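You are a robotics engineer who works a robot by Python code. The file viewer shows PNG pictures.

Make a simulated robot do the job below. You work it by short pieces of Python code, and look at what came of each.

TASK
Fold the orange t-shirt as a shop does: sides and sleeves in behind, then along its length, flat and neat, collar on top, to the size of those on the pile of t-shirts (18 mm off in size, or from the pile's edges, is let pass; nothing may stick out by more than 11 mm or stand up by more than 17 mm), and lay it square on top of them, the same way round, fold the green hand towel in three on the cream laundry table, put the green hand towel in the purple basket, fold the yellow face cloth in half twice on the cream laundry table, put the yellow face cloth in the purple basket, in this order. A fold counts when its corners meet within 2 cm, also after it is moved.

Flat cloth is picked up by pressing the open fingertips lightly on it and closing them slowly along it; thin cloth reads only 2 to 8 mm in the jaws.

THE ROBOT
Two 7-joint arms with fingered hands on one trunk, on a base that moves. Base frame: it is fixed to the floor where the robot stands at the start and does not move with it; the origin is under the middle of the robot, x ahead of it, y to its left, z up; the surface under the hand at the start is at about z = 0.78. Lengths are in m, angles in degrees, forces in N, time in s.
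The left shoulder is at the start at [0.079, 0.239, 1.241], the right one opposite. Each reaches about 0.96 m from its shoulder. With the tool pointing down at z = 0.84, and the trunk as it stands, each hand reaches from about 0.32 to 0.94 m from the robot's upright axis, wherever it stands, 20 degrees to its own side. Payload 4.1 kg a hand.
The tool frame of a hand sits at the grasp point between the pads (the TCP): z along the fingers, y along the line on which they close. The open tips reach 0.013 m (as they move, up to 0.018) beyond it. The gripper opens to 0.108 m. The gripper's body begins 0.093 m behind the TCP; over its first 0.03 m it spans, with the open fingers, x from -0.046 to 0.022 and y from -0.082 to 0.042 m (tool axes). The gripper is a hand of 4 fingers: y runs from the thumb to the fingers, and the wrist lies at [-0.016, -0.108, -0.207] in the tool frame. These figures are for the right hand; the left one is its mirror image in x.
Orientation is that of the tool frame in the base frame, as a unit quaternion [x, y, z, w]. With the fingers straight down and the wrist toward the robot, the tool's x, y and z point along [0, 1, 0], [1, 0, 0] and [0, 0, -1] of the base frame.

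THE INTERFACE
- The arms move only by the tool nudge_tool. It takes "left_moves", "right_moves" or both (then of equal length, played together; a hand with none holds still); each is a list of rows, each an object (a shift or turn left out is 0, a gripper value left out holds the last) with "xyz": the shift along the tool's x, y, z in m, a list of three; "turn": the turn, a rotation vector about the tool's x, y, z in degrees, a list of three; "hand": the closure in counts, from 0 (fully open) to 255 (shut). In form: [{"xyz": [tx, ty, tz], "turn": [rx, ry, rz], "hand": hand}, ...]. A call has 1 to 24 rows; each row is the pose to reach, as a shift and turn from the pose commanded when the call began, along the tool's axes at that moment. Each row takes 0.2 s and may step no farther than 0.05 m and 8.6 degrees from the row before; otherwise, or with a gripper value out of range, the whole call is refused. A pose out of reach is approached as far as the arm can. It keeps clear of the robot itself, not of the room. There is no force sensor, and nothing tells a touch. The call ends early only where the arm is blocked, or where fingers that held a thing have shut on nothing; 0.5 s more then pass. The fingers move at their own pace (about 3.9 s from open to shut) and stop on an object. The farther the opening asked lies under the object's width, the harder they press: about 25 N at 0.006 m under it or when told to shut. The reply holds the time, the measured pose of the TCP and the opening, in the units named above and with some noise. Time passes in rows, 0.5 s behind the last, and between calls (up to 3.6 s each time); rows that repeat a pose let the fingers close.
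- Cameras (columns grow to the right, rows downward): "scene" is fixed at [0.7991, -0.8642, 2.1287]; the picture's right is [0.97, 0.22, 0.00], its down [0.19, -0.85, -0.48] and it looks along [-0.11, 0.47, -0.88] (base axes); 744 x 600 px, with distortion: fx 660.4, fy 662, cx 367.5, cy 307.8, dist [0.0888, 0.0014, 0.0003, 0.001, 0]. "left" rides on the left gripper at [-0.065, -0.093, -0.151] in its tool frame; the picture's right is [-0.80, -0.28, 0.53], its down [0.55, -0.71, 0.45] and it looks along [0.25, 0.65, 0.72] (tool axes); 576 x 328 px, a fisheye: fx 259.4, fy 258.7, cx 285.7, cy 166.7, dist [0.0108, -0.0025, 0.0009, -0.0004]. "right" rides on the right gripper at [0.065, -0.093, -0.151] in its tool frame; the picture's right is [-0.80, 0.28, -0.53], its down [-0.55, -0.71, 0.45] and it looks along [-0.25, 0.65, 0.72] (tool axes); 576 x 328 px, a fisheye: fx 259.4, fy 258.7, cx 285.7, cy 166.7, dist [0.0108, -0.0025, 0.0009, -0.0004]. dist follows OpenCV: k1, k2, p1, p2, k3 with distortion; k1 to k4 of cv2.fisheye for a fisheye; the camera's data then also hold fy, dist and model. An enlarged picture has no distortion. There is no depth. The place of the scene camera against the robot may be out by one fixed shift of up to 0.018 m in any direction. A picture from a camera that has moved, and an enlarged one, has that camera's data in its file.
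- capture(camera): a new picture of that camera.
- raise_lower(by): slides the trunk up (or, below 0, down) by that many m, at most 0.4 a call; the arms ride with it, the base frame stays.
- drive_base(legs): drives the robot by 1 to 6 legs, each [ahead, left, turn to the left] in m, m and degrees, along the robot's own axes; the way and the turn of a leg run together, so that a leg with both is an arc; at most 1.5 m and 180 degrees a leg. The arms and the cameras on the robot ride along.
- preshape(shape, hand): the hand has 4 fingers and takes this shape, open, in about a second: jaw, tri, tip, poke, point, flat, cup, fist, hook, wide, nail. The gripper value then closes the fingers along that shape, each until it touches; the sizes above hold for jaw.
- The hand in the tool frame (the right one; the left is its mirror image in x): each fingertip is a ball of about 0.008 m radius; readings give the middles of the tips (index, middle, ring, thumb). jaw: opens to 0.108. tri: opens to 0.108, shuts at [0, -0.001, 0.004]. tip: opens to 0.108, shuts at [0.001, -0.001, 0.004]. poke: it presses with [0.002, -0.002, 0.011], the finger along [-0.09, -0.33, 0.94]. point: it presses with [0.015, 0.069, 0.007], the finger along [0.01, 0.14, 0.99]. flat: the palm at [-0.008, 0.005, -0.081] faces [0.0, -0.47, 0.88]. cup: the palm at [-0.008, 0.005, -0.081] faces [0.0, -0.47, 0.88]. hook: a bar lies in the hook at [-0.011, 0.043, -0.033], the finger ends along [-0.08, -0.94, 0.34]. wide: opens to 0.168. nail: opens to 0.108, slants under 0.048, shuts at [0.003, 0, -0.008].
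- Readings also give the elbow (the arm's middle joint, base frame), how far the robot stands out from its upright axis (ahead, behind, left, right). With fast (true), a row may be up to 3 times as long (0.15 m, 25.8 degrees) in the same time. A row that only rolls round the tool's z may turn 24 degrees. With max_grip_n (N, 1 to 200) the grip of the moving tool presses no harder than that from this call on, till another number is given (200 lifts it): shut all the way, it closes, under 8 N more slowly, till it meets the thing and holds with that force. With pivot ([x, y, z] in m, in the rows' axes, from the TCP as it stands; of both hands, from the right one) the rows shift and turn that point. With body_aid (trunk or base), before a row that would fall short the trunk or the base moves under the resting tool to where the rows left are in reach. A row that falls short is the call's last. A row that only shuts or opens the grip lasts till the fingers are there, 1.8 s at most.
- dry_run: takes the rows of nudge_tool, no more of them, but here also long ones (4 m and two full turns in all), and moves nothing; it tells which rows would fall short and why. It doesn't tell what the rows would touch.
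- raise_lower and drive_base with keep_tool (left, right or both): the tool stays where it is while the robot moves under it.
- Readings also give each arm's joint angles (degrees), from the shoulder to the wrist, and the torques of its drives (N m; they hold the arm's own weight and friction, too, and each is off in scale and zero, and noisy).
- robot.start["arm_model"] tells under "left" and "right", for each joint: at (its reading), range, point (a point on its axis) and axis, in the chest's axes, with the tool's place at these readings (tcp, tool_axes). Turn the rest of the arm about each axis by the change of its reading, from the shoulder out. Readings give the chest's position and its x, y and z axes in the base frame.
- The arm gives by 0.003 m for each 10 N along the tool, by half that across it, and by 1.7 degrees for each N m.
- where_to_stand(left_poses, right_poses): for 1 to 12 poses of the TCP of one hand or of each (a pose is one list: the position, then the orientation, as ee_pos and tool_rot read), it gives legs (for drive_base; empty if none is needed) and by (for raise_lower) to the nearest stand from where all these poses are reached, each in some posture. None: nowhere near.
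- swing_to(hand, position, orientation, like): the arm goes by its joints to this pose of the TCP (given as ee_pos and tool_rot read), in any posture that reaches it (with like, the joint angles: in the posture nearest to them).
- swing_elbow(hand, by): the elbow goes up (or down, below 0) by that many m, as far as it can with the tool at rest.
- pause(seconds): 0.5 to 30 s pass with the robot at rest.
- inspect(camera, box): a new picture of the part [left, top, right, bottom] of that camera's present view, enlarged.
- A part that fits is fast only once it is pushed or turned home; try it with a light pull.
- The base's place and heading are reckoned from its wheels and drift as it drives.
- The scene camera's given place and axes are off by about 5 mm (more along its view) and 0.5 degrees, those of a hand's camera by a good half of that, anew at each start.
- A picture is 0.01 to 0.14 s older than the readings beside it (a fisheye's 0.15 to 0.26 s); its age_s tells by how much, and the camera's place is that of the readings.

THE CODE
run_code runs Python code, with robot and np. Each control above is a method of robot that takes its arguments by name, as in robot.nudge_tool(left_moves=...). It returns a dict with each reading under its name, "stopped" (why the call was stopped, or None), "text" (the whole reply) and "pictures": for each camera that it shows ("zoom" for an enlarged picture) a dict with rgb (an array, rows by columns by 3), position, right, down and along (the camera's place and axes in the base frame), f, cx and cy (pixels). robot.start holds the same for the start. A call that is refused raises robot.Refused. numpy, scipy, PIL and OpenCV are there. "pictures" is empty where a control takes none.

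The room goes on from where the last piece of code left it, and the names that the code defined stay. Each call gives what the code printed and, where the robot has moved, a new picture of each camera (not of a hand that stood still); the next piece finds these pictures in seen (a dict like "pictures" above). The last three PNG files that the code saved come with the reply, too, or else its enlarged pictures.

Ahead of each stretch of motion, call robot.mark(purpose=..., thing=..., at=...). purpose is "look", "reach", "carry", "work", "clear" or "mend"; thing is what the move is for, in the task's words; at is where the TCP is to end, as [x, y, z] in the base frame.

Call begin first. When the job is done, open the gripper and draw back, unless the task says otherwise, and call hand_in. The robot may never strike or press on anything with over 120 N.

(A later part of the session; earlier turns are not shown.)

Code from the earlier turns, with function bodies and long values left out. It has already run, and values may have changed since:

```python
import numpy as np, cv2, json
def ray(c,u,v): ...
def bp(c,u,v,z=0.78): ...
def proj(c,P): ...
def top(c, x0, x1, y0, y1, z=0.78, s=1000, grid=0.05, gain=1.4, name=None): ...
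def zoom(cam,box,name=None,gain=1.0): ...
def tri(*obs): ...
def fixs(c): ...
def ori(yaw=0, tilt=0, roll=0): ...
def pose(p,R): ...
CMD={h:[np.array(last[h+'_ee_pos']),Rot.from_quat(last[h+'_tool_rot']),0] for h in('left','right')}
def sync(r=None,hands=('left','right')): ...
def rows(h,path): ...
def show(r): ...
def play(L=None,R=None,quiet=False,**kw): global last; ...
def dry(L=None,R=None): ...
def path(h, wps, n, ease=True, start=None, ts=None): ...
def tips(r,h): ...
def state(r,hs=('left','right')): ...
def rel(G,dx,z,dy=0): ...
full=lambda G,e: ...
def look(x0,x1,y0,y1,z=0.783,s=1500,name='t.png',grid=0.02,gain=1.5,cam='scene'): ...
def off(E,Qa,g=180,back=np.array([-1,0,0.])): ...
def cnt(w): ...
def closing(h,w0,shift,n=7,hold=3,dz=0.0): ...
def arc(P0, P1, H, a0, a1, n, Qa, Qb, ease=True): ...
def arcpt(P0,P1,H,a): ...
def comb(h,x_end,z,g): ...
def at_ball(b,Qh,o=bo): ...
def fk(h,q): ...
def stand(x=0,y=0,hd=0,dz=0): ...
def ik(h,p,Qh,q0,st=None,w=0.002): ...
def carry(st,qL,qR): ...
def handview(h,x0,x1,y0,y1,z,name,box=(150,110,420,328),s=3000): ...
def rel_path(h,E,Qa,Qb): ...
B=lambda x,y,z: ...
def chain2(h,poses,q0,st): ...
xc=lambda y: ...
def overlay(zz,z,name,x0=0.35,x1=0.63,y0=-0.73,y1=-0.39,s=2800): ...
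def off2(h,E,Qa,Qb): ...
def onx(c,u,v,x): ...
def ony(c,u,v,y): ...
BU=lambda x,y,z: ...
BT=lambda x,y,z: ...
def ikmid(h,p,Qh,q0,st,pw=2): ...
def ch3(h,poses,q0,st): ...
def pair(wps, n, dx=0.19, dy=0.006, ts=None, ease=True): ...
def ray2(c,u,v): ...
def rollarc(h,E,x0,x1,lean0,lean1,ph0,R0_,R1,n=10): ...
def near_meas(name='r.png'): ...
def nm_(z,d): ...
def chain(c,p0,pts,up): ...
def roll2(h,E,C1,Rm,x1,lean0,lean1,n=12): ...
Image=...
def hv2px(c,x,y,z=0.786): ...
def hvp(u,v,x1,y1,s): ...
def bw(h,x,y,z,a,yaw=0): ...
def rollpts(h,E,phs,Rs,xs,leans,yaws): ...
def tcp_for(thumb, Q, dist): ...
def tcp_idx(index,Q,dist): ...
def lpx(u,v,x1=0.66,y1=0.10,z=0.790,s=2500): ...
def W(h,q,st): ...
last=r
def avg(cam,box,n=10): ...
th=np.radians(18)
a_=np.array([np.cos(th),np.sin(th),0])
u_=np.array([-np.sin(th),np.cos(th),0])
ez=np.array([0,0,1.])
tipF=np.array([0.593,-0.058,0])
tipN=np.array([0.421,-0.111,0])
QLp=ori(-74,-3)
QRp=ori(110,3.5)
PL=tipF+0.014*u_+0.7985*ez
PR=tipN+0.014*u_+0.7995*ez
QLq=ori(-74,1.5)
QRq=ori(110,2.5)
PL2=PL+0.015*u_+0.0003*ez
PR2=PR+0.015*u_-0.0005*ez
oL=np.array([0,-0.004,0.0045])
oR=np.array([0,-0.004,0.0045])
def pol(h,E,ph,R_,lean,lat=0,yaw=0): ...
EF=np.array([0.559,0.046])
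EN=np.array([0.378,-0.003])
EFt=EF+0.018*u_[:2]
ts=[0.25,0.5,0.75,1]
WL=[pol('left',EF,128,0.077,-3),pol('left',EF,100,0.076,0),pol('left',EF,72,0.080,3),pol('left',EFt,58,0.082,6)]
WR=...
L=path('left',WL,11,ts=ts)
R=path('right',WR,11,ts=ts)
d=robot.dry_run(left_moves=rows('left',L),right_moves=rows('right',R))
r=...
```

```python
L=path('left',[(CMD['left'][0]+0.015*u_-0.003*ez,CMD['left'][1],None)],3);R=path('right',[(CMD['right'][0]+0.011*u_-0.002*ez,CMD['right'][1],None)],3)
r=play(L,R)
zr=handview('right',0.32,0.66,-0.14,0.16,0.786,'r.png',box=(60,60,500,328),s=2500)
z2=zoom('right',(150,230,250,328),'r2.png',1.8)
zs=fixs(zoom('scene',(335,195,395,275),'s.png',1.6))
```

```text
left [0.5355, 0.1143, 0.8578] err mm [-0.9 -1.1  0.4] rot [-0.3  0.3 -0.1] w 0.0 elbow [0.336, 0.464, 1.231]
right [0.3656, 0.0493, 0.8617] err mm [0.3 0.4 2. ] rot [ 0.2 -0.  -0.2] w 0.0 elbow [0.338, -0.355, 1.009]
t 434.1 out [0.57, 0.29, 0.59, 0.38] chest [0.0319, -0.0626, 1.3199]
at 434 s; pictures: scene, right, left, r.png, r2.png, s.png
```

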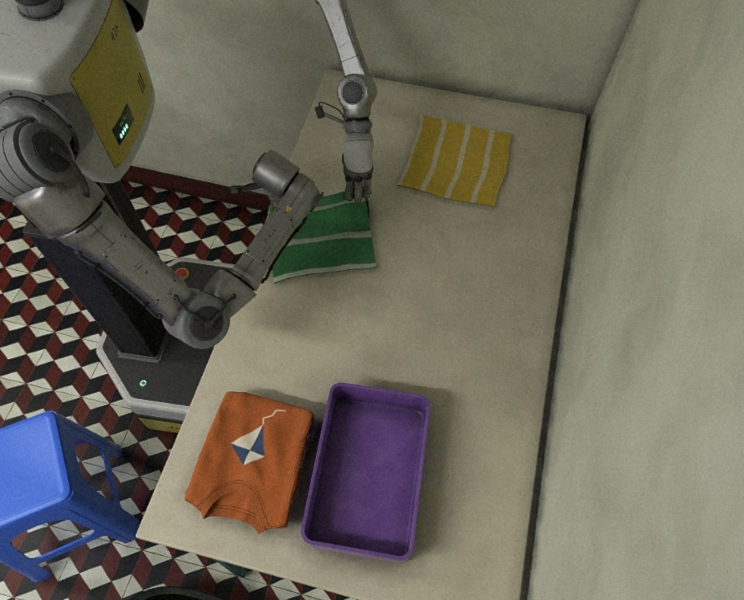

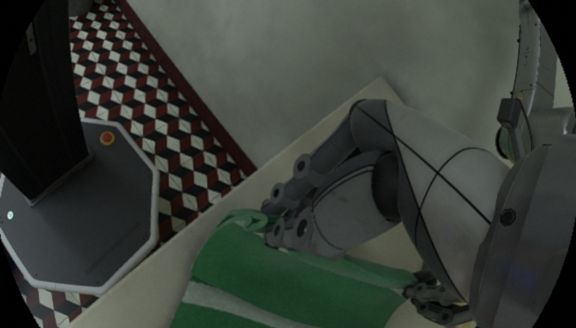

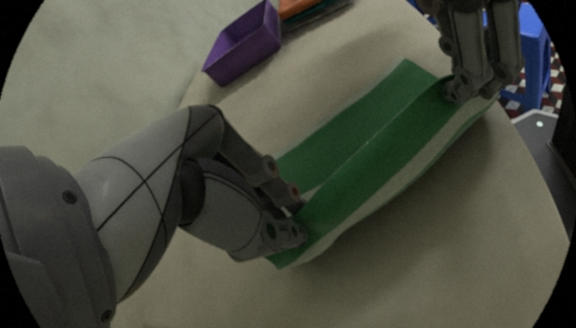

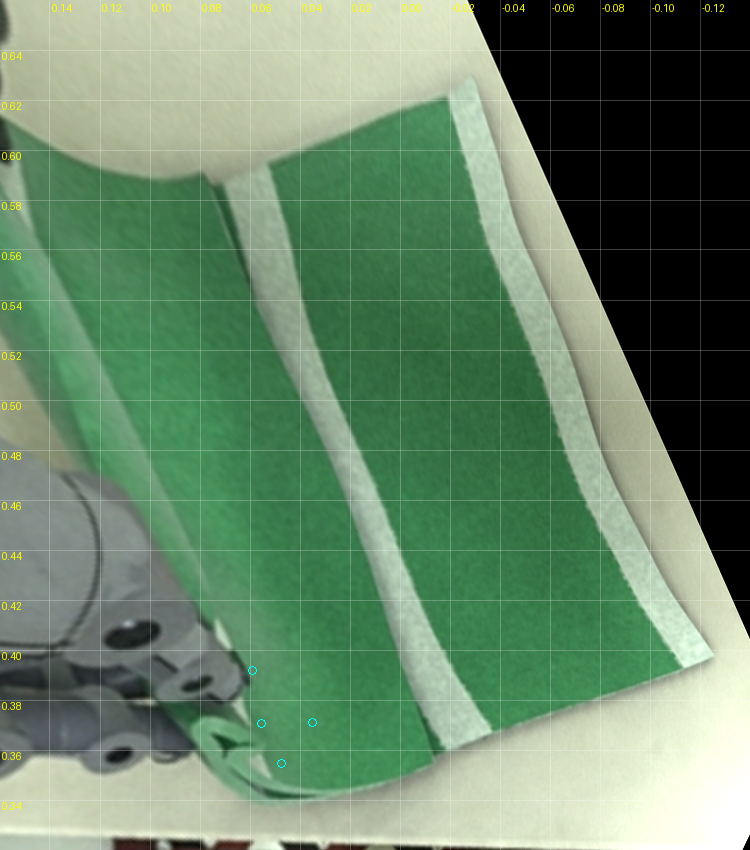

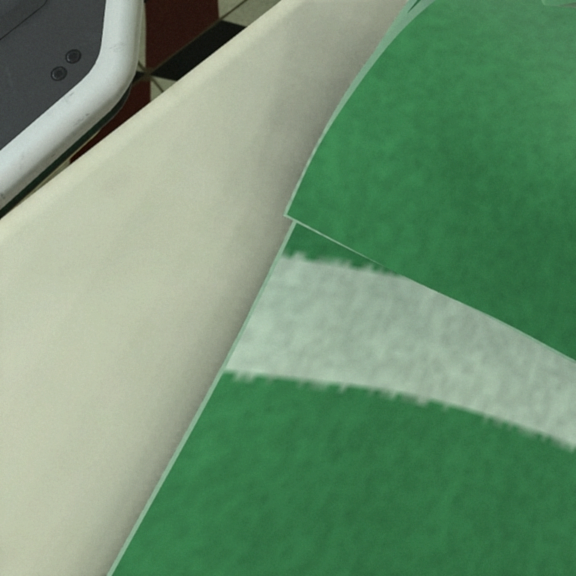

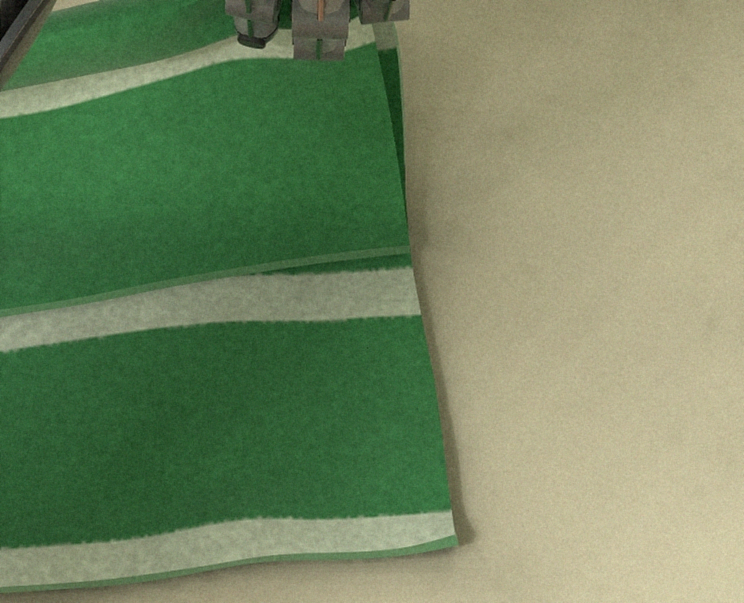

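```python
EF2=np.array([0.555,0.063]);EN2=np.array([0.378,-0.005])
ts=[0.22,0.44,0.66,0.85,1]
WL=[pol('left',EF2,74,0.081,3),pol('left',EF2,100,0.079,0),pol('left',EF2,126,0.079,-4),pol('left',EF2,150,0.081,-5),pol('left',EF2,169.5,0.0825,-3,yaw=-1)]
WR=[pol('right',EN2,78,0.082,2,0.005),pol('right',EN2,103,0.081,0,0.005),pol('right',EN2,129,0.083,-4,0.006),pol('right',EN2,153,0.087,-5,0.007),pol('right',EN2,170.5,0.090,-3,0.007,yaw=1)]
print(np.round(WL[-1][0],4),np.round(WR[-1][0],4),PL2,PR2)
robot.mark(purpose='work',thing='green hand towel',at=[float(x) for x in np.round(WL[-1][0],3)])
L=path('left',WL,13,ts=ts);R=path('right',WR,13,ts=ts)
d=robot.dry_run(left_moves=rows('left',L),right_moves=rows('right',R));print(d['text'][:100])
if 'every row' in d['text']:
    r=play(L,R);state(r)
    z1=zoom('right',(190,110,350,290),'r.png',1.8)
    zl=handview('left',0.32,0.66,-0.16,0.10,0.792,'l.png',box=(200,0,576,328),s=2500)
    zs=fixs(zoom('scene',(255,205,395,315),'s.png',1.6))
```

```text
[ 0.5812 -0.0182  0.8053] [ 0.4108 -0.0837  0.8056] [ 0.584  -0.0304  0.7988] [ 0.412  -0.0834  0.799 ]
every row is in reach
left fingertips at the last pose, as now bent (base frame): [[0.571, -0.027, 0
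left [0.5807, -0.0198, 0.8064] err mm [-0.5 -1.6  1.1] rot [-0.2  0.1  0.2] w 0.0 elbow [0.449, 0.307, 1.234]
right [0.4099, -0.0846, 0.8073] err mm [-0.9 -0.9  1.7] rot [ 0.2  0.4 -0.1] w 0.0 elbow [0.282, -0.47, 1.018]
t 437.9 out [0.64, 0.29, 0.43, 0.5] chest [0.0323, -0.0646, 1.3196]
  left z 0.8064 dz 1.1 w 0.0 tipz [0.793  0.793  0.7967 0.7948] loc [ 0.0042  0.0052  0.0077  0.005   0.001   0.0016 -0.0128  0.0042] tq [24.22, 8.67, 6.97, -1.78, 0.71, -0.48]
  right z 0.8073 dz 1.7 w 0.0 tipz [0.7955 0.7938 0.7986 0.7932] loc [ 0.0019  0.004   0.0062  0.0058  0.0007  0.0006 -0.015   0.0052] tq [15.5, 5.39, 7.34, 5.8, 1.29, -0.09]
at 438 s; pictures: scene, right, left, r.png, l.png, s.png
```

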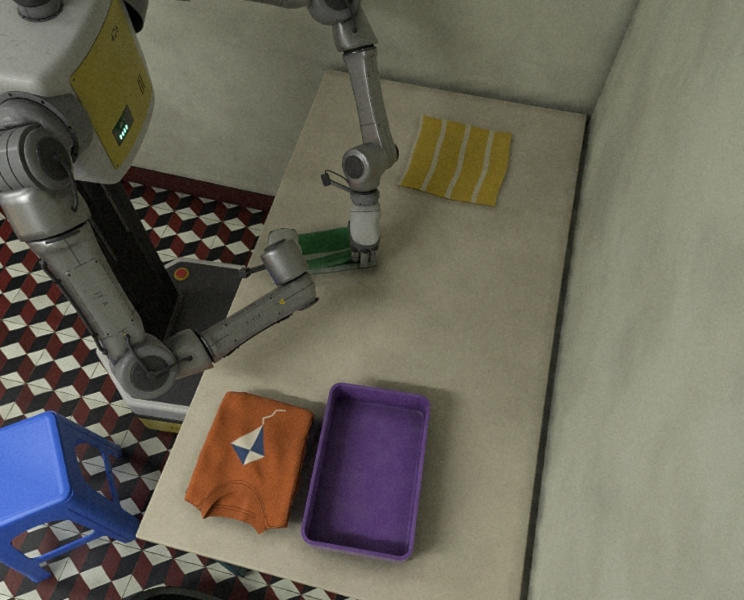

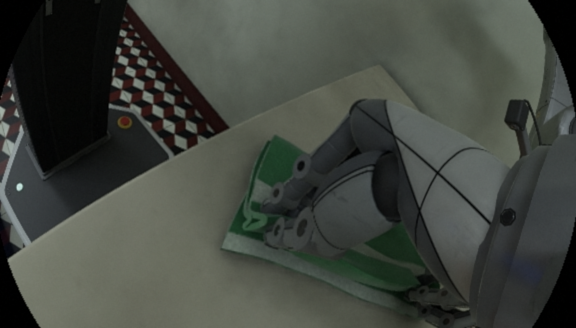

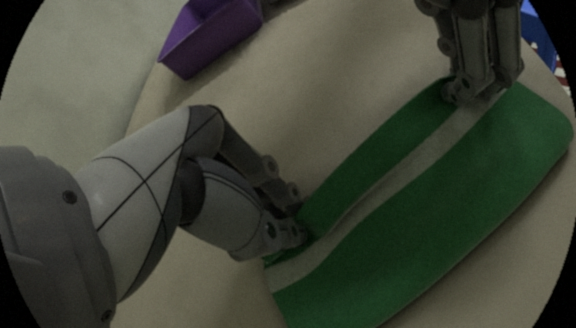

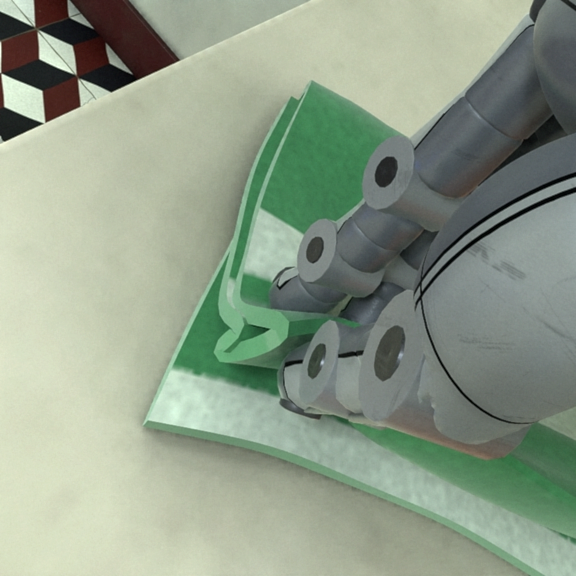

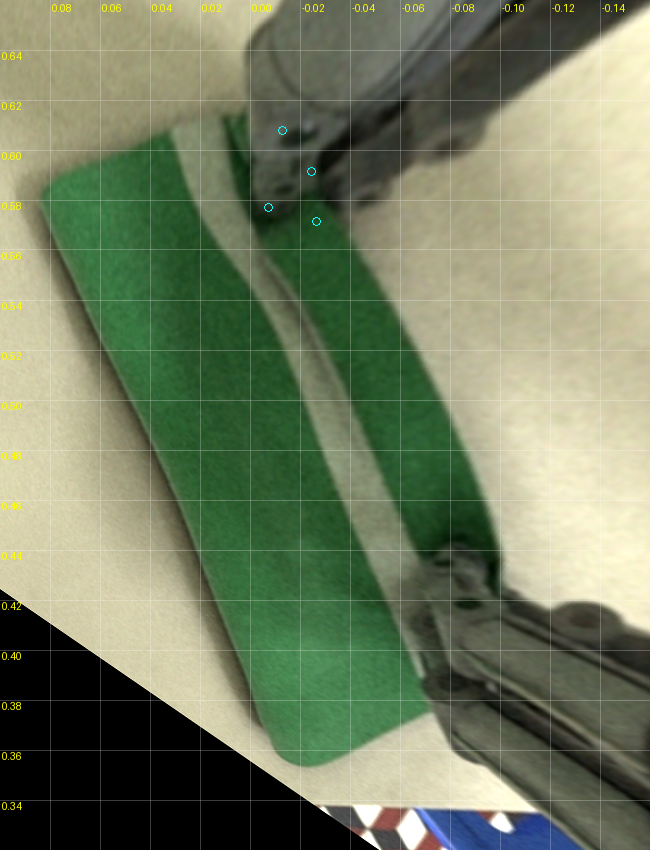

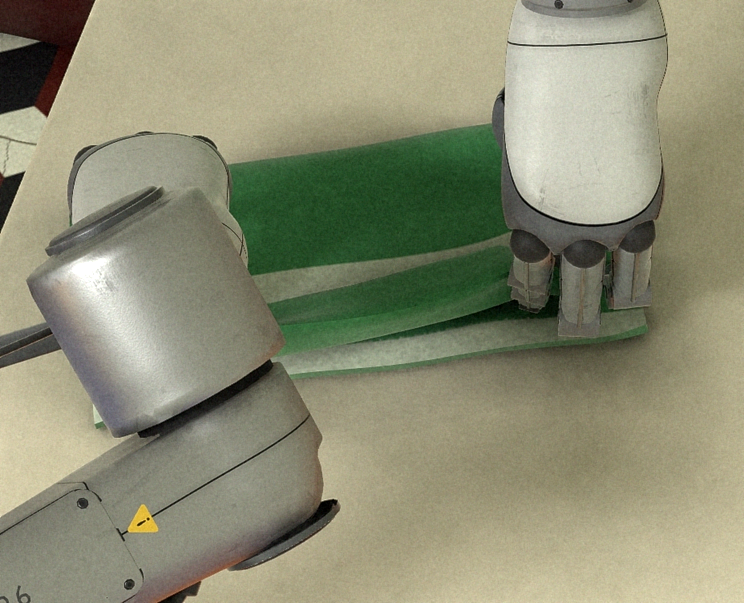

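```python
nm_(z1,dict(An=(144,426,0.783),Bn=(292,97,0.788),fold=(312,82,0.796),st3=(261,208,0.795)))
nm_(zs,dict(Afar=(647,334,0.783)))
robot.mark(purpose='clear',thing='green hand towel',at=[0.585,-0.025,0.875])
out={}
for h in('left','right'):
    P,Q,_=CMD[h];P=P.copy();P3=P-0.019*u_+0.001*ez
    out[h]=path(h,[(P3,Q,150)],7,ease=False)+[(P3+0.003*ez,Q,150)]
    out[h]+=path(h,[(P3+0.03*ez,Q,None),(P3+0.07*ez+0.005*u_,Q,None)],4,start=(out[h][-1][0],Q,150),ts=[0.45,1])
r=play(out['left'],out['right'])
z1=zoom('right',(190,130,310,290),'r.png',1.8)
zl=handview('left',0.32,0.66,-0.16,0.10,0.790,'l.png',box=(200,0,576,328),s=2500)
zs=fixs(zoom('scene',(255,205,395,315),'s.png',1.6))
```

```text
An [ 0.397 -0.127  0.783] [ 0.396 -0.129  0.787]
Bn [ 0.353 -0.019  0.788] [ 0.354 -0.023  0.792]
fold [ 0.355 -0.016  0.796] [ 0.355 -0.02   0.8  ]
st3 [ 0.376 -0.067  0.795] [ 0.376 -0.071  0.799]
Afar [ 0.627 -0.03   0.783] [ 0.627 -0.032  0.787]
left [0.5855, -0.033, 0.8769] err mm [-0.1 -1.5  0.6] rot [-0.2  0.1  0.2] w 0.0438 elbow [0.464, 0.301, 1.303]
right [0.4148, -0.0968, 0.8779] err mm [-0.3  0.2  1.3] rot [ 0.2  0.4 -0.1] w 0.0422 elbow [0.303, -0.489, 1.042]
t 441.5 out [0.65, 0.29, 0.42, 0.52] chest [0.0326, -0.0647, 1.3196]
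at 442 s; pictures: scene, right, left, r.png, l.png, s.png
```

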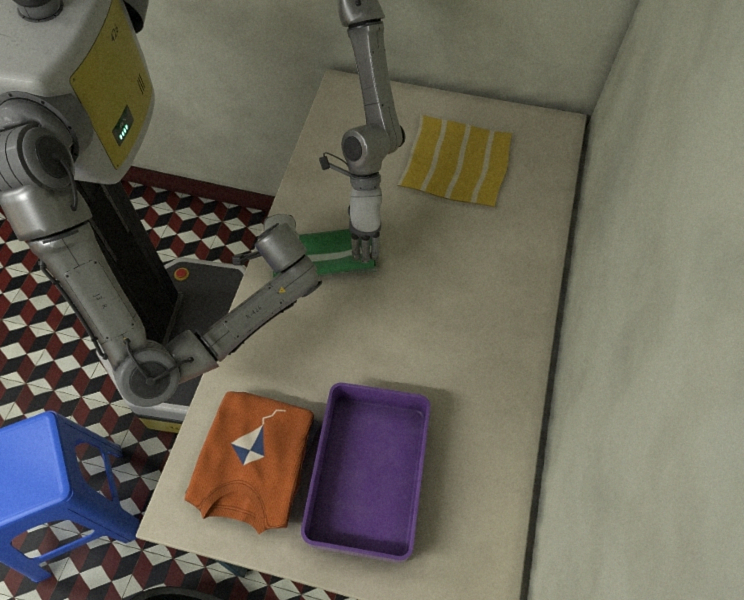

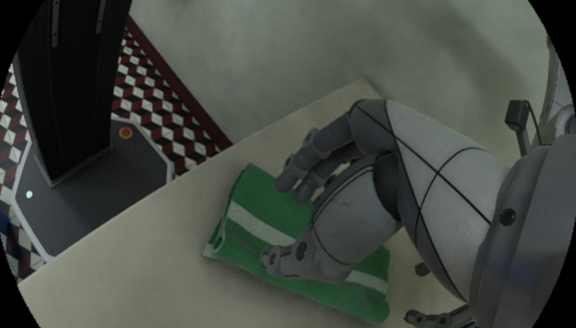

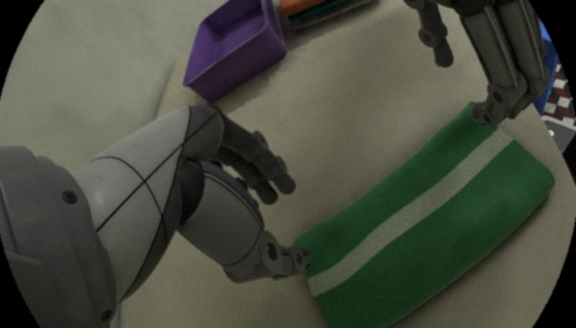

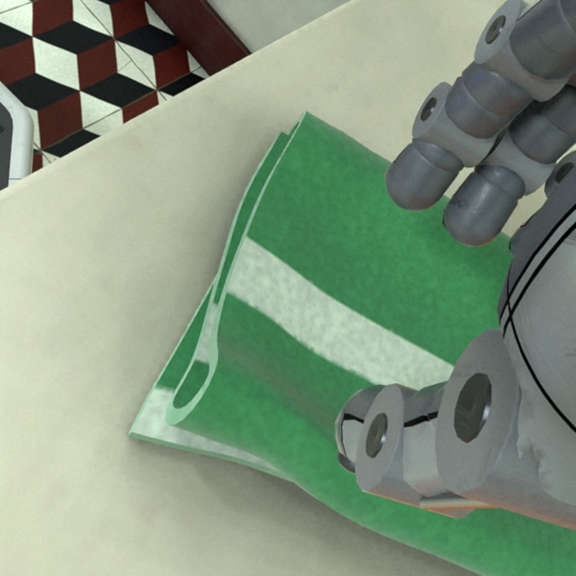

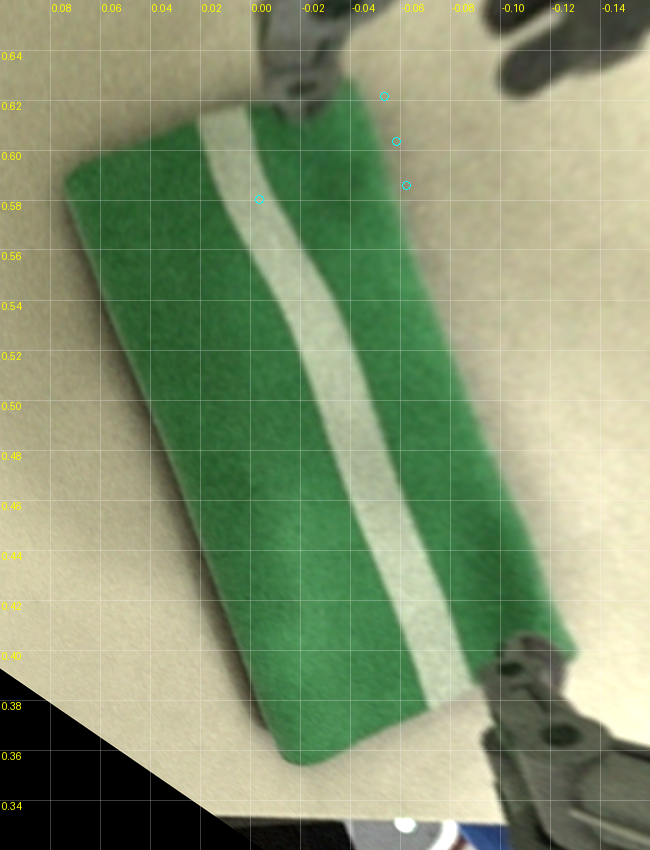

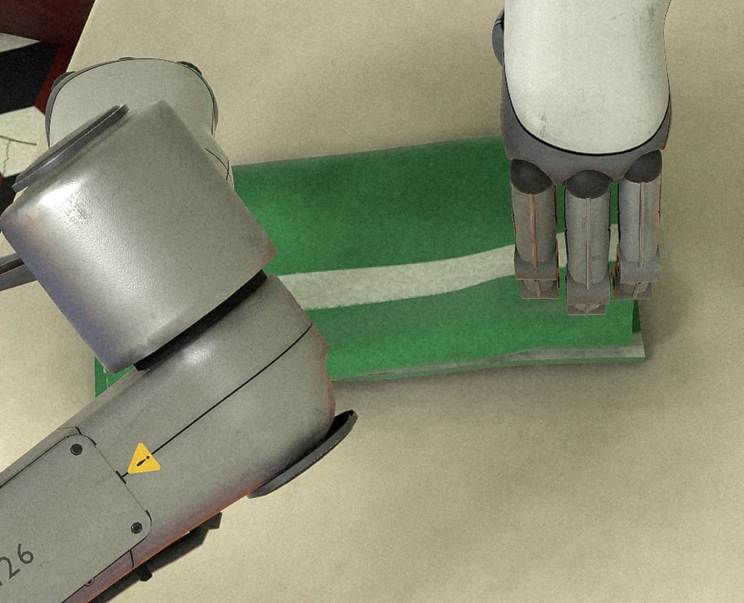

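```python
print('crest',tri((z1,171,422),(zl,*lpx(577,653))))
print('st3',tri((z1,247,236),(zl,*lpx(431,709))))
print('fold',tri((z1,307,113),(zl,*lpx(288,762))))
nm_(z1,dict(An=(130,436,0.783),Bn=(281,132,0.788)))
z4=fixs(zoom('scene',(360,245,386,280),'s2.png',1.8))
z5=zoom('right',(345,280,405,328),'r2.png',2.2)
```

```text
crest (array([ 0.403 , -0.1237,  0.8005]), array([0.0002, 0.0002]))
st3 (array([ 0.3793, -0.0682,  0.7989]), array([0.0015, 0.0015]))
fold (array([ 0.3584, -0.0135,  0.7973]), array([0.001, 0.001]))
An [ 0.399 -0.127  0.783] [ 0.399 -0.129  0.787]
Bn [ 0.356 -0.02   0.788] [ 0.357 -0.023  0.792]
at 442 s; pictures: s2.png, r2.png
```

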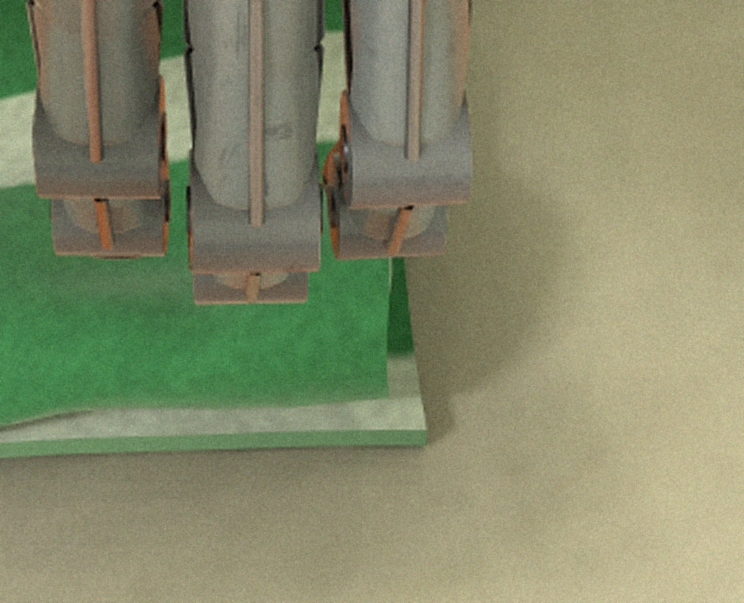

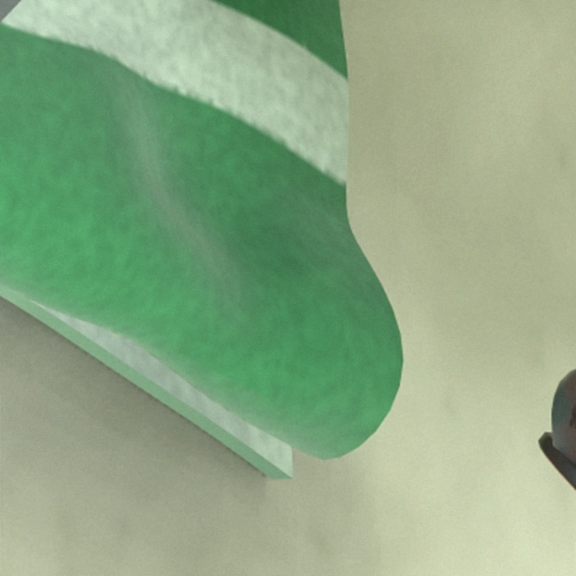

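```python
print('crest far',tri((z5,340,457),(z4,388,397)),'A far',tri((z5,292,474),(z4,426,436)),'st3b',tri((z5,347,183),(zl,*lpx(247,105))))
robot.mark(purpose='reach',thing='green hand towel',at=[0.596,0.008,0.868])
L=path('left',[((0.596,-0.008,0.876),ori(-118,0),146),((0.596,0.008,0.868),ori(-161,1.8),142)],13,ts=[0.5,1])
R=path('right',[((0.42,-0.11,0.965),ori(100,0),142)],13)
d=robot.dry_run(left_moves=rows('left',L),right_moves=rows('right',R));print(d['text'][:100])
if 'every row' in d['text']:
    r=play(L,R)
    z3=avg('left',(345,195,420,265),5);Image.fromarray(np.clip(z3['rgb']*2.6,0,255).astype(np.uint8)).save('l2.png')
    z6=avg('left',(270,240,350,305),5);Image.fromarray(np.clip(z6['rgb']*2.6,0,255).astype(np.uint8)).save('l3.png')
    zs=fixs(zoom('scene',(260,205,395,300),'s.png',1.6))
```

```text
crest far (array([ 0.6228, -0.0418,  0.7973]), array([0.0041, 0.0041])) A far (array([ 0.6283, -0.0397,  0.7835]), array([0.0032, 0.0032])) st3b (array([0.6124, 0.0027, 0.8004]), array([0.0005, 0.0005]))
every row is in reach
left fingertips at the last pose, as now bent (base frame): [[0.565, 0.005, 0.
left [0.595, 0.0064, 0.8687] err mm [-1.  -1.6  0.7] rot [-0.1  0.2  0.1] w 0.047 elbow [0.466, 0.214, 1.2179]
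right [0.4195, -0.1101, 0.9657] err mm [-0.5 -0.1  0.7] rot [-0.   0.3 -0. ] w 0.047 elbow [0.33, -0.506, 1.075]
t 445.1 out [0.76, 0.29, 0.33, 0.54] chest [0.033, -0.0652, 1.3196]
at 445 s; pictures: scene, right, left, l2.png, l3.png, s.png
```

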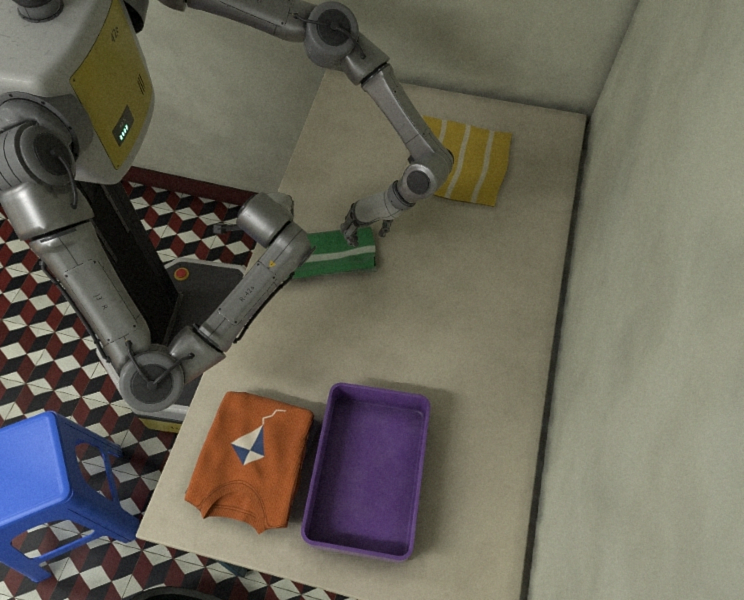

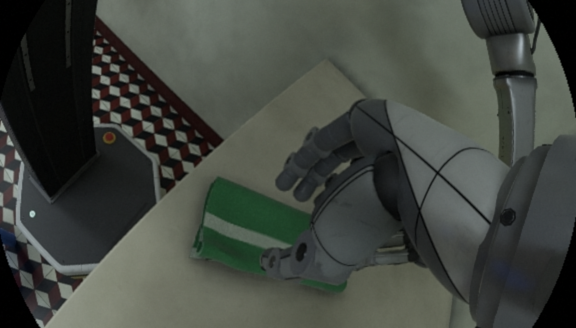

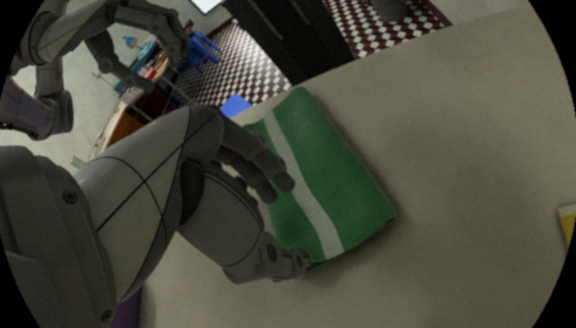

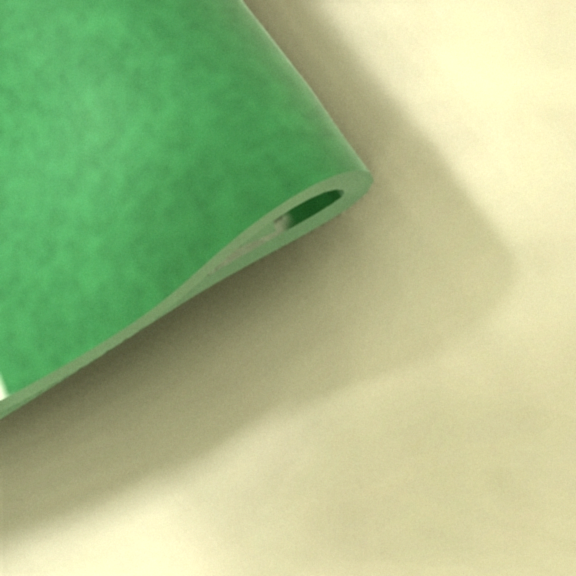

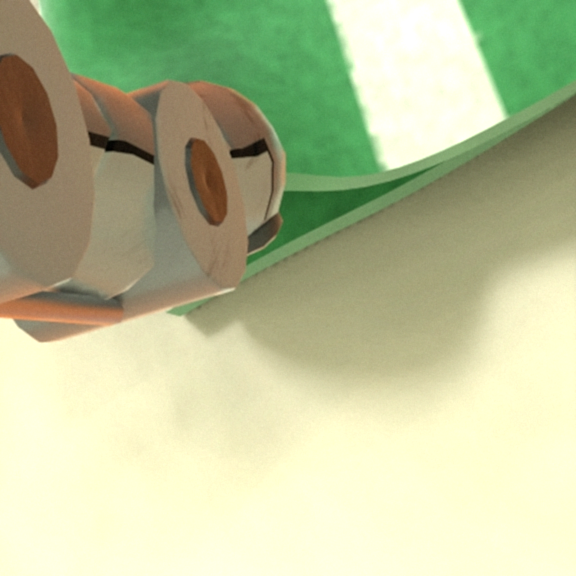

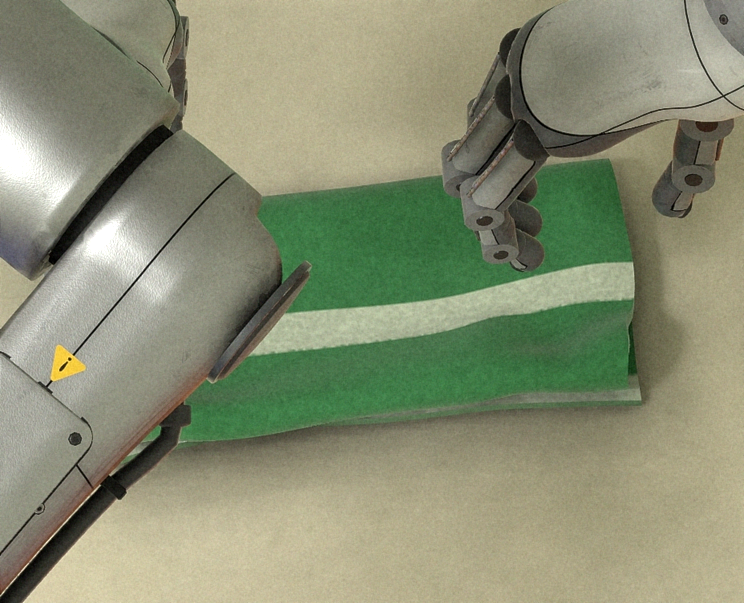

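```python
z5=avg('left',(366,208,402,240),12)
a=z5['rgb'];a=np.clip((a-15)*4.0,0,255).astype(np.uint8);I=Image.fromarray(a).crop((120,150,540,465)).resize((1260,945),Image.BICUBIC);I.save('l4.png')
print('fold',tri((z3,368,173),(zs,609,159)))
nm_(z3,dict(st2in=(287,222,0.784),fold=(373,179,0.789),st3=(8,395,0.796)))
nm_(z6,dict(Afar=(178,313,0.783)))
```

```text
fold (array([0.5856, 0.074 , 0.7933]), array([0.0027, 0.0027]))
st2in [0.584 0.061 0.784] [0.586 0.062 0.788]
fold [0.582 0.075 0.789] [0.584 0.075 0.793]
st3 [0.606 0.021 0.796] [0.607 0.023 0.8  ]
Afar [ 0.624 -0.038  0.783] [ 0.624 -0.036  0.787]
at 445 s; pictures: l4.png
```

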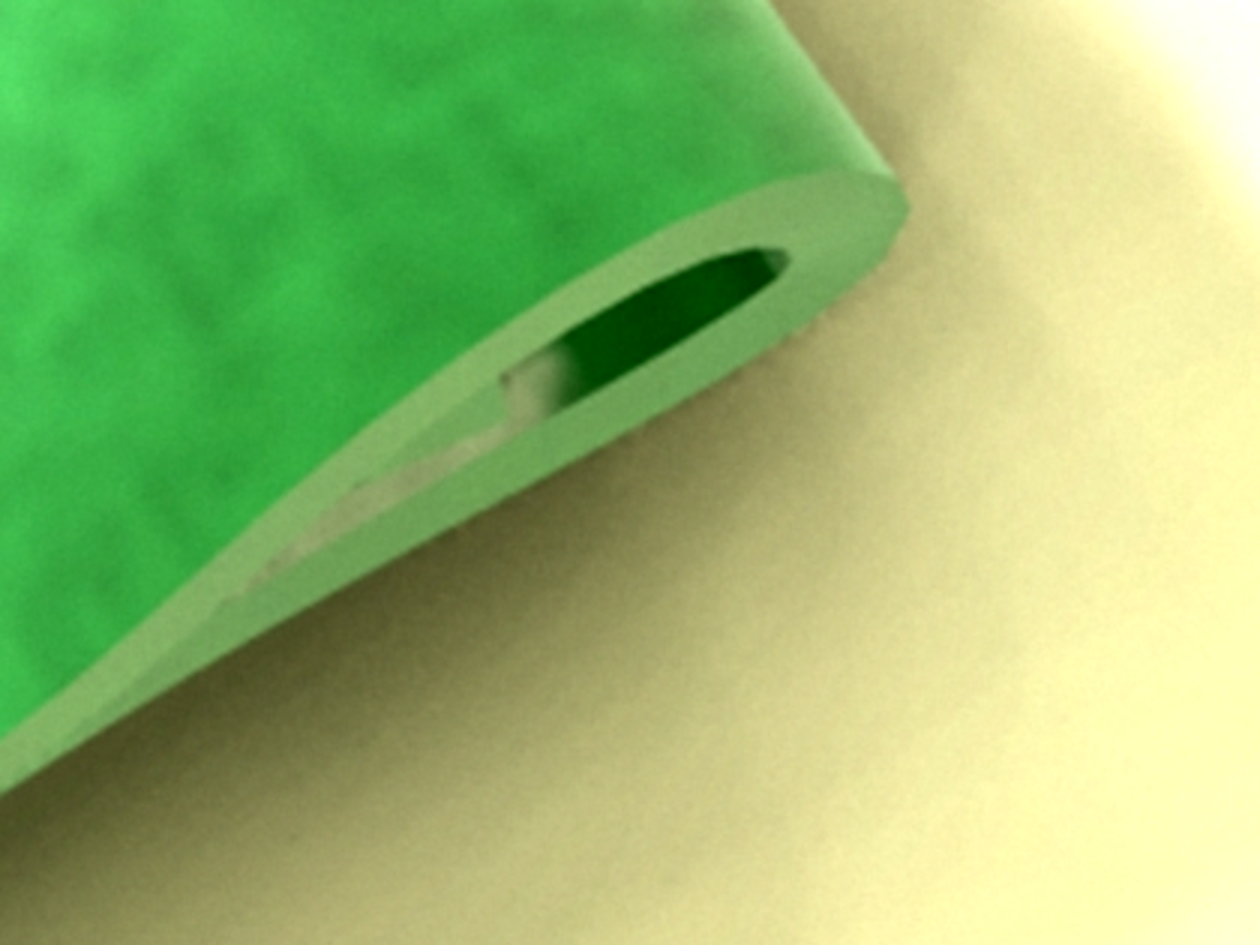

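```python
st=stand(0.028,-0.066,3.7,0.08);qr=np.array(last['right_joint angles'])
tgt=(0.418,-0.085,0.925);Qn=ori(20.5,1.6)
q1,e,el=ikmid('right',tgt,Qn,[4,20,-59,129,-17,-94,41],st);print(np.round(q1),e,el)
for u in np.linspace(0,1,7): print('  ',[np.round(x,2) for x in W('right',qr+(q1-qr)*u,st)]) if callable(W) else None
robot.mark(purpose='reach',thing='green hand towel',at=list(tgt))
try:
    r=robot.swing_to(hand='right',position=list(tgt),orientation=[float(x) for x in Qn.as_quat()],like=[float(x) for x in q1]);last=r;sync(r,('right',));show(r);print(r['right_joint angles'],r['stopped'])
except robot.Refused as e: print('refused',e)
```

```text
[  3.  15. -56. 136. -15. -96.  38.] 0.001391814000351657 [ 0.1563 -0.3695  0.9424]
   [array([ 0.41, -0.11,  0.96]), array([ 0.37, -0.22,  1.12]), array([ 0.45, -0.22,  1.17]), array([ 0.33, -0.51,  1.07])]
   [array([0.38, 0.  , 1.05]), array([ 0.34, -0.17,  1.11]), array([ 0.42, -0.2 ,  1.16]), array([ 0.31, -0.49,  1.04])]
   [array([0.41, 0.04, 1.16]), array([ 0.32, -0.12,  1.13]), array([ 0.39, -0.19,  1.16]), array([ 0.28, -0.47,  1.01])]
   [array([0.48, 0.02, 1.2 ]), array([ 0.33, -0.09,  1.15]), array([ 0.37, -0.18,  1.15]), array([ 0.25, -0.45,  0.99])]
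   [array([ 0.54, -0.02,  1.15]), array([ 0.35, -0.07,  1.15]), array([ 0.35, -0.17,  1.14]), array([ 0.22, -0.42,  0.97])]
   [array([ 0.52, -0.06,  1.03]), array([ 0.35, -0.06,  1.11]), array([ 0.34, -0.16,  1.14]), array([ 0.19, -0.4 ,  0.95])]
   [array([ 0.42, -0.08,  0.92]), array([ 0.3 , -0.06,  1.07]), array([ 0.32, -0.14,  1.13]), array([ 0.16, -0.37,  0.94])]
left [0.595, 0.0075, 0.8683] err mm [-1.  -0.5  0.3] rot [-0.1  0.2  0.1] w 0.047 elbow [0.466, 0.213, 1.217]
right [0.4173, -0.0844, 0.9251] err mm [0. 0. 0.] rot [0. 0. 0.] w 0.047 elbow [0.147, -0.365, 0.943]
t 449.0 out [0.76, 0.29, 0.33, 0.39] chest [0.0319, -0.0643, 1.3201]
[1.6, 14.2, -55.4, 136.1, -15.8, -95.1, 36.5] None
at 449 s; pictures: scene, right
```

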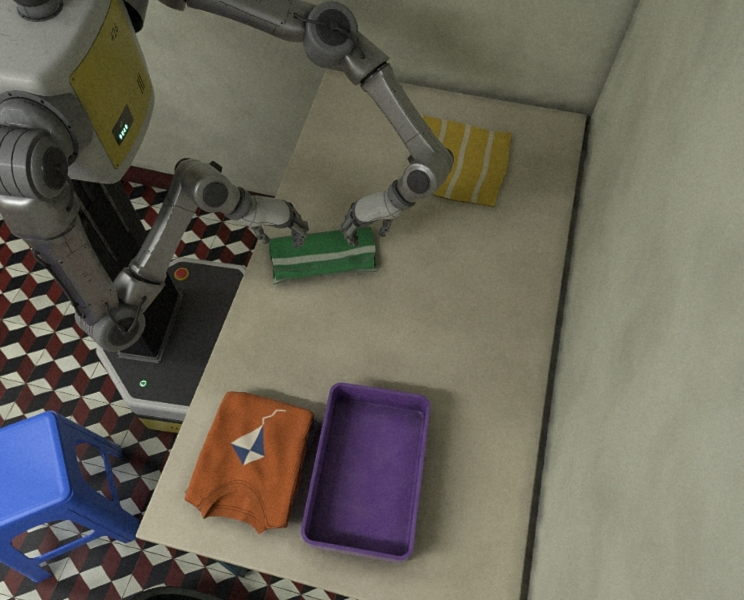

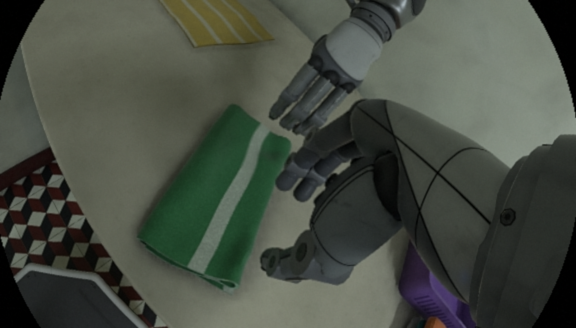

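```python
z1=avg('right',(130,215,250,305),3);Image.fromarray(np.clip(z1['rgb']*2.0,0,255).astype(np.uint8)).save('r.png')
zr=handview('right',0.32,0.66,-0.16,0.10,0.792,'r2.png',box=(120,90,320,310),s=2500)
zz=look(0.32,0.66,-0.16,0.10,0.792,2500,'a.png')
```

```text
at 449 s; pictures: r.png, r2.png, a.png
```

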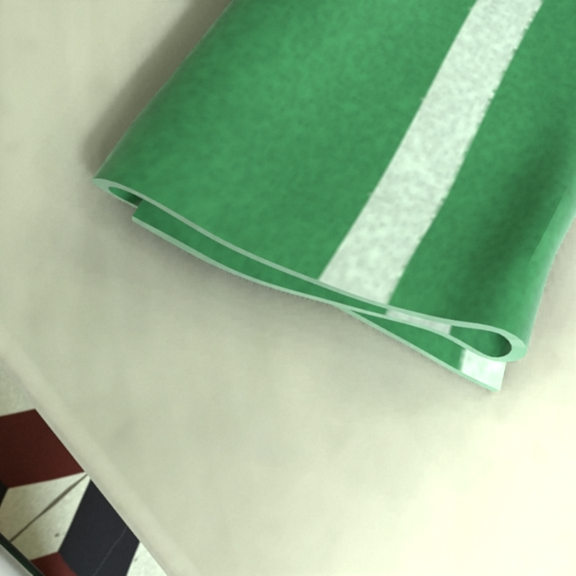

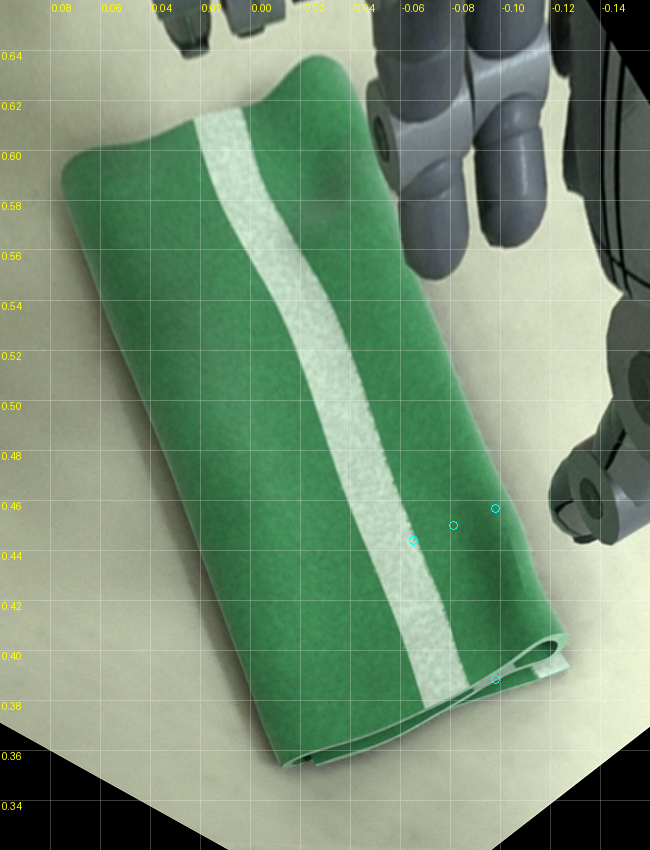

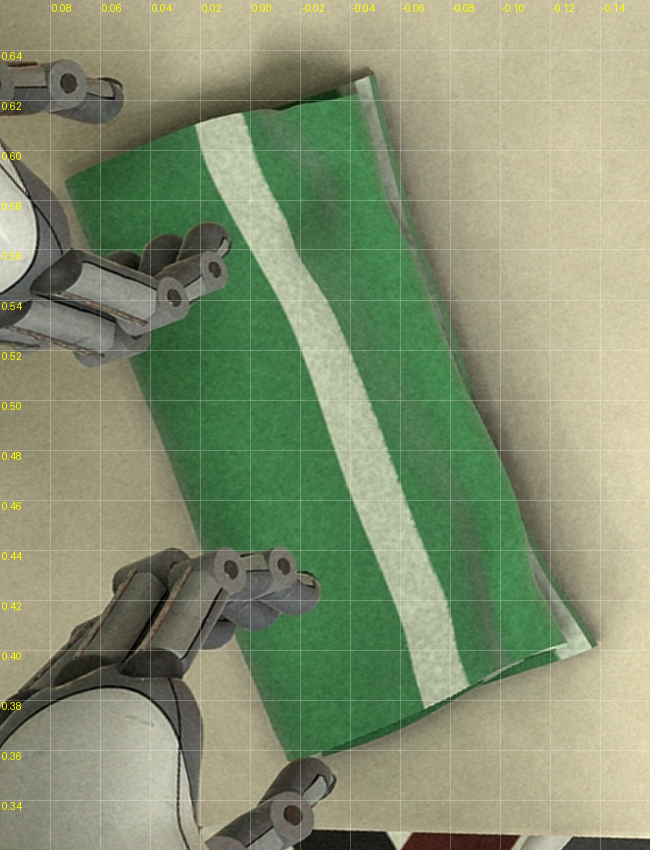

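```python
th=np.radians(20.8);a_=np.array([np.cos(th),np.sin(th),0]);u_=np.array([-np.sin(th),np.cos(th),0])
QRc=ori(20.8,1.6);QLc=ori(-159.2,1.8)
PR=np.array([0.377,-0.068,0.7980])+0.042*a_;PL=np.array([0.606,0.019,0.7980])-0.042*a_
PR2=PR+0.017*a_;PL2=PL-0.017*a_
robot.mark(purpose='reach',thing='green hand towel',at=[float(x) for x in np.round(PR,3)])
CMD['right'][2]=142
L=path('left',[(PL+0.03*ez,QLc,142),(PL,QLc,142)],8,ts=[0.62,1]);R=path('right',[(PR+0.035*ez,QRc,142),(PR,QRc,142)],8,ts=[0.62,1])
L2=path('left',[(PL2,QLc,255)],9,ease=False,start=(PL,QLc,142))+[(PL2,QLc,255)];R2=path('right',[(PR2,QRc,255)],9,ease=False,start=(PR,QRc,142))+[(PR2,QRc,255)]
d=robot.dry_run(left_moves=rows('left',L+L2),right_moves=rows('right',R+R2));print(d['text'][:600])
if 'every row' in d['text']:
    r=play(L+L2,R+R2,max_grip_n=16);state(r);print(tips(r,'left'),tips(r,'right'))
    z1=zoom('right',(150,150,400,328),'r.png',1.9)
    z3=zoom('left',(230,130,460,328),'l.png',2.4)
    zs=fixs(zoom('scene',(260,205,395,300),'s.png',1.6))
```

```text
every row is in reach
left fingertips at the last pose, as now bent (base frame): [[0.518, -0.007, 0.796], [0.525, -0.024, 0.796], [0.53, -0.041, 0.8], [0.581, 0.005, 0.795]]
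right fingertips at the last pose, as now bent (base frame): [[0.459, -0.029, 0.794], [0.466, -0.045, 0.795], [0.473, -0.062, 0.799], [0.404, -0.062, 0.794]]
left [0.5501, -0.0027, 0.8013] err mm [-0.7 -0.7  3.3] rot [-0.3  0.  -0. ] w 0.0186 elbow [0.45, 0.217, 1.177]
right [0.4326, -0.047, 0.8011] err mm [0.4 0.  3.1] rot [ 0.  -0.  -0.2] w 0.0176 elbow [0.126, -0.363, 0.942]
t 453.0 out [0.72, 0.29, 0.34, 0.38] chest [0.03, -0.0642, 1.3199]
  left z 0.8013 dz 3.3 w 0.0186 tipz [0.7894 0.7897 0.7939 0.7932] loc [ 0.0146  0.0044  0.0168  0.0042  0.0121 -0.0001 -0.0083 -0.0002] tq [20.67, 4.8, 3.35, -1.22, 0.52, 0.27]
  right z 0.8011 dz 3.1 w 0.0176 tipz [0.7909 0.7904 0.7938 0.7914] loc [ 0.0128  0.0026  0.0152  0.0031  0.012  -0.0004 -0.0101  0.0014] tq [5.44, -1.49, 2.78, 4.98, -0.19, -0.2]
[[ 0.5336 -0.0007  0.7974]
 [ 0.538  -0.0185  0.7977]
 [ 0.5487 -0.033   0.8019]
 [ 0.5575  0.0011  0.8012]] [[ 0.4418 -0.035   0.7989]
 [ 0.4507 -0.0517  0.7984]
 [ 0.453  -0.0672  0.8018]
 [ 0.4228 -0.0494  0.7994]]
at 453 s; pictures: scene, right, left, r.png, l.png, s.png
```

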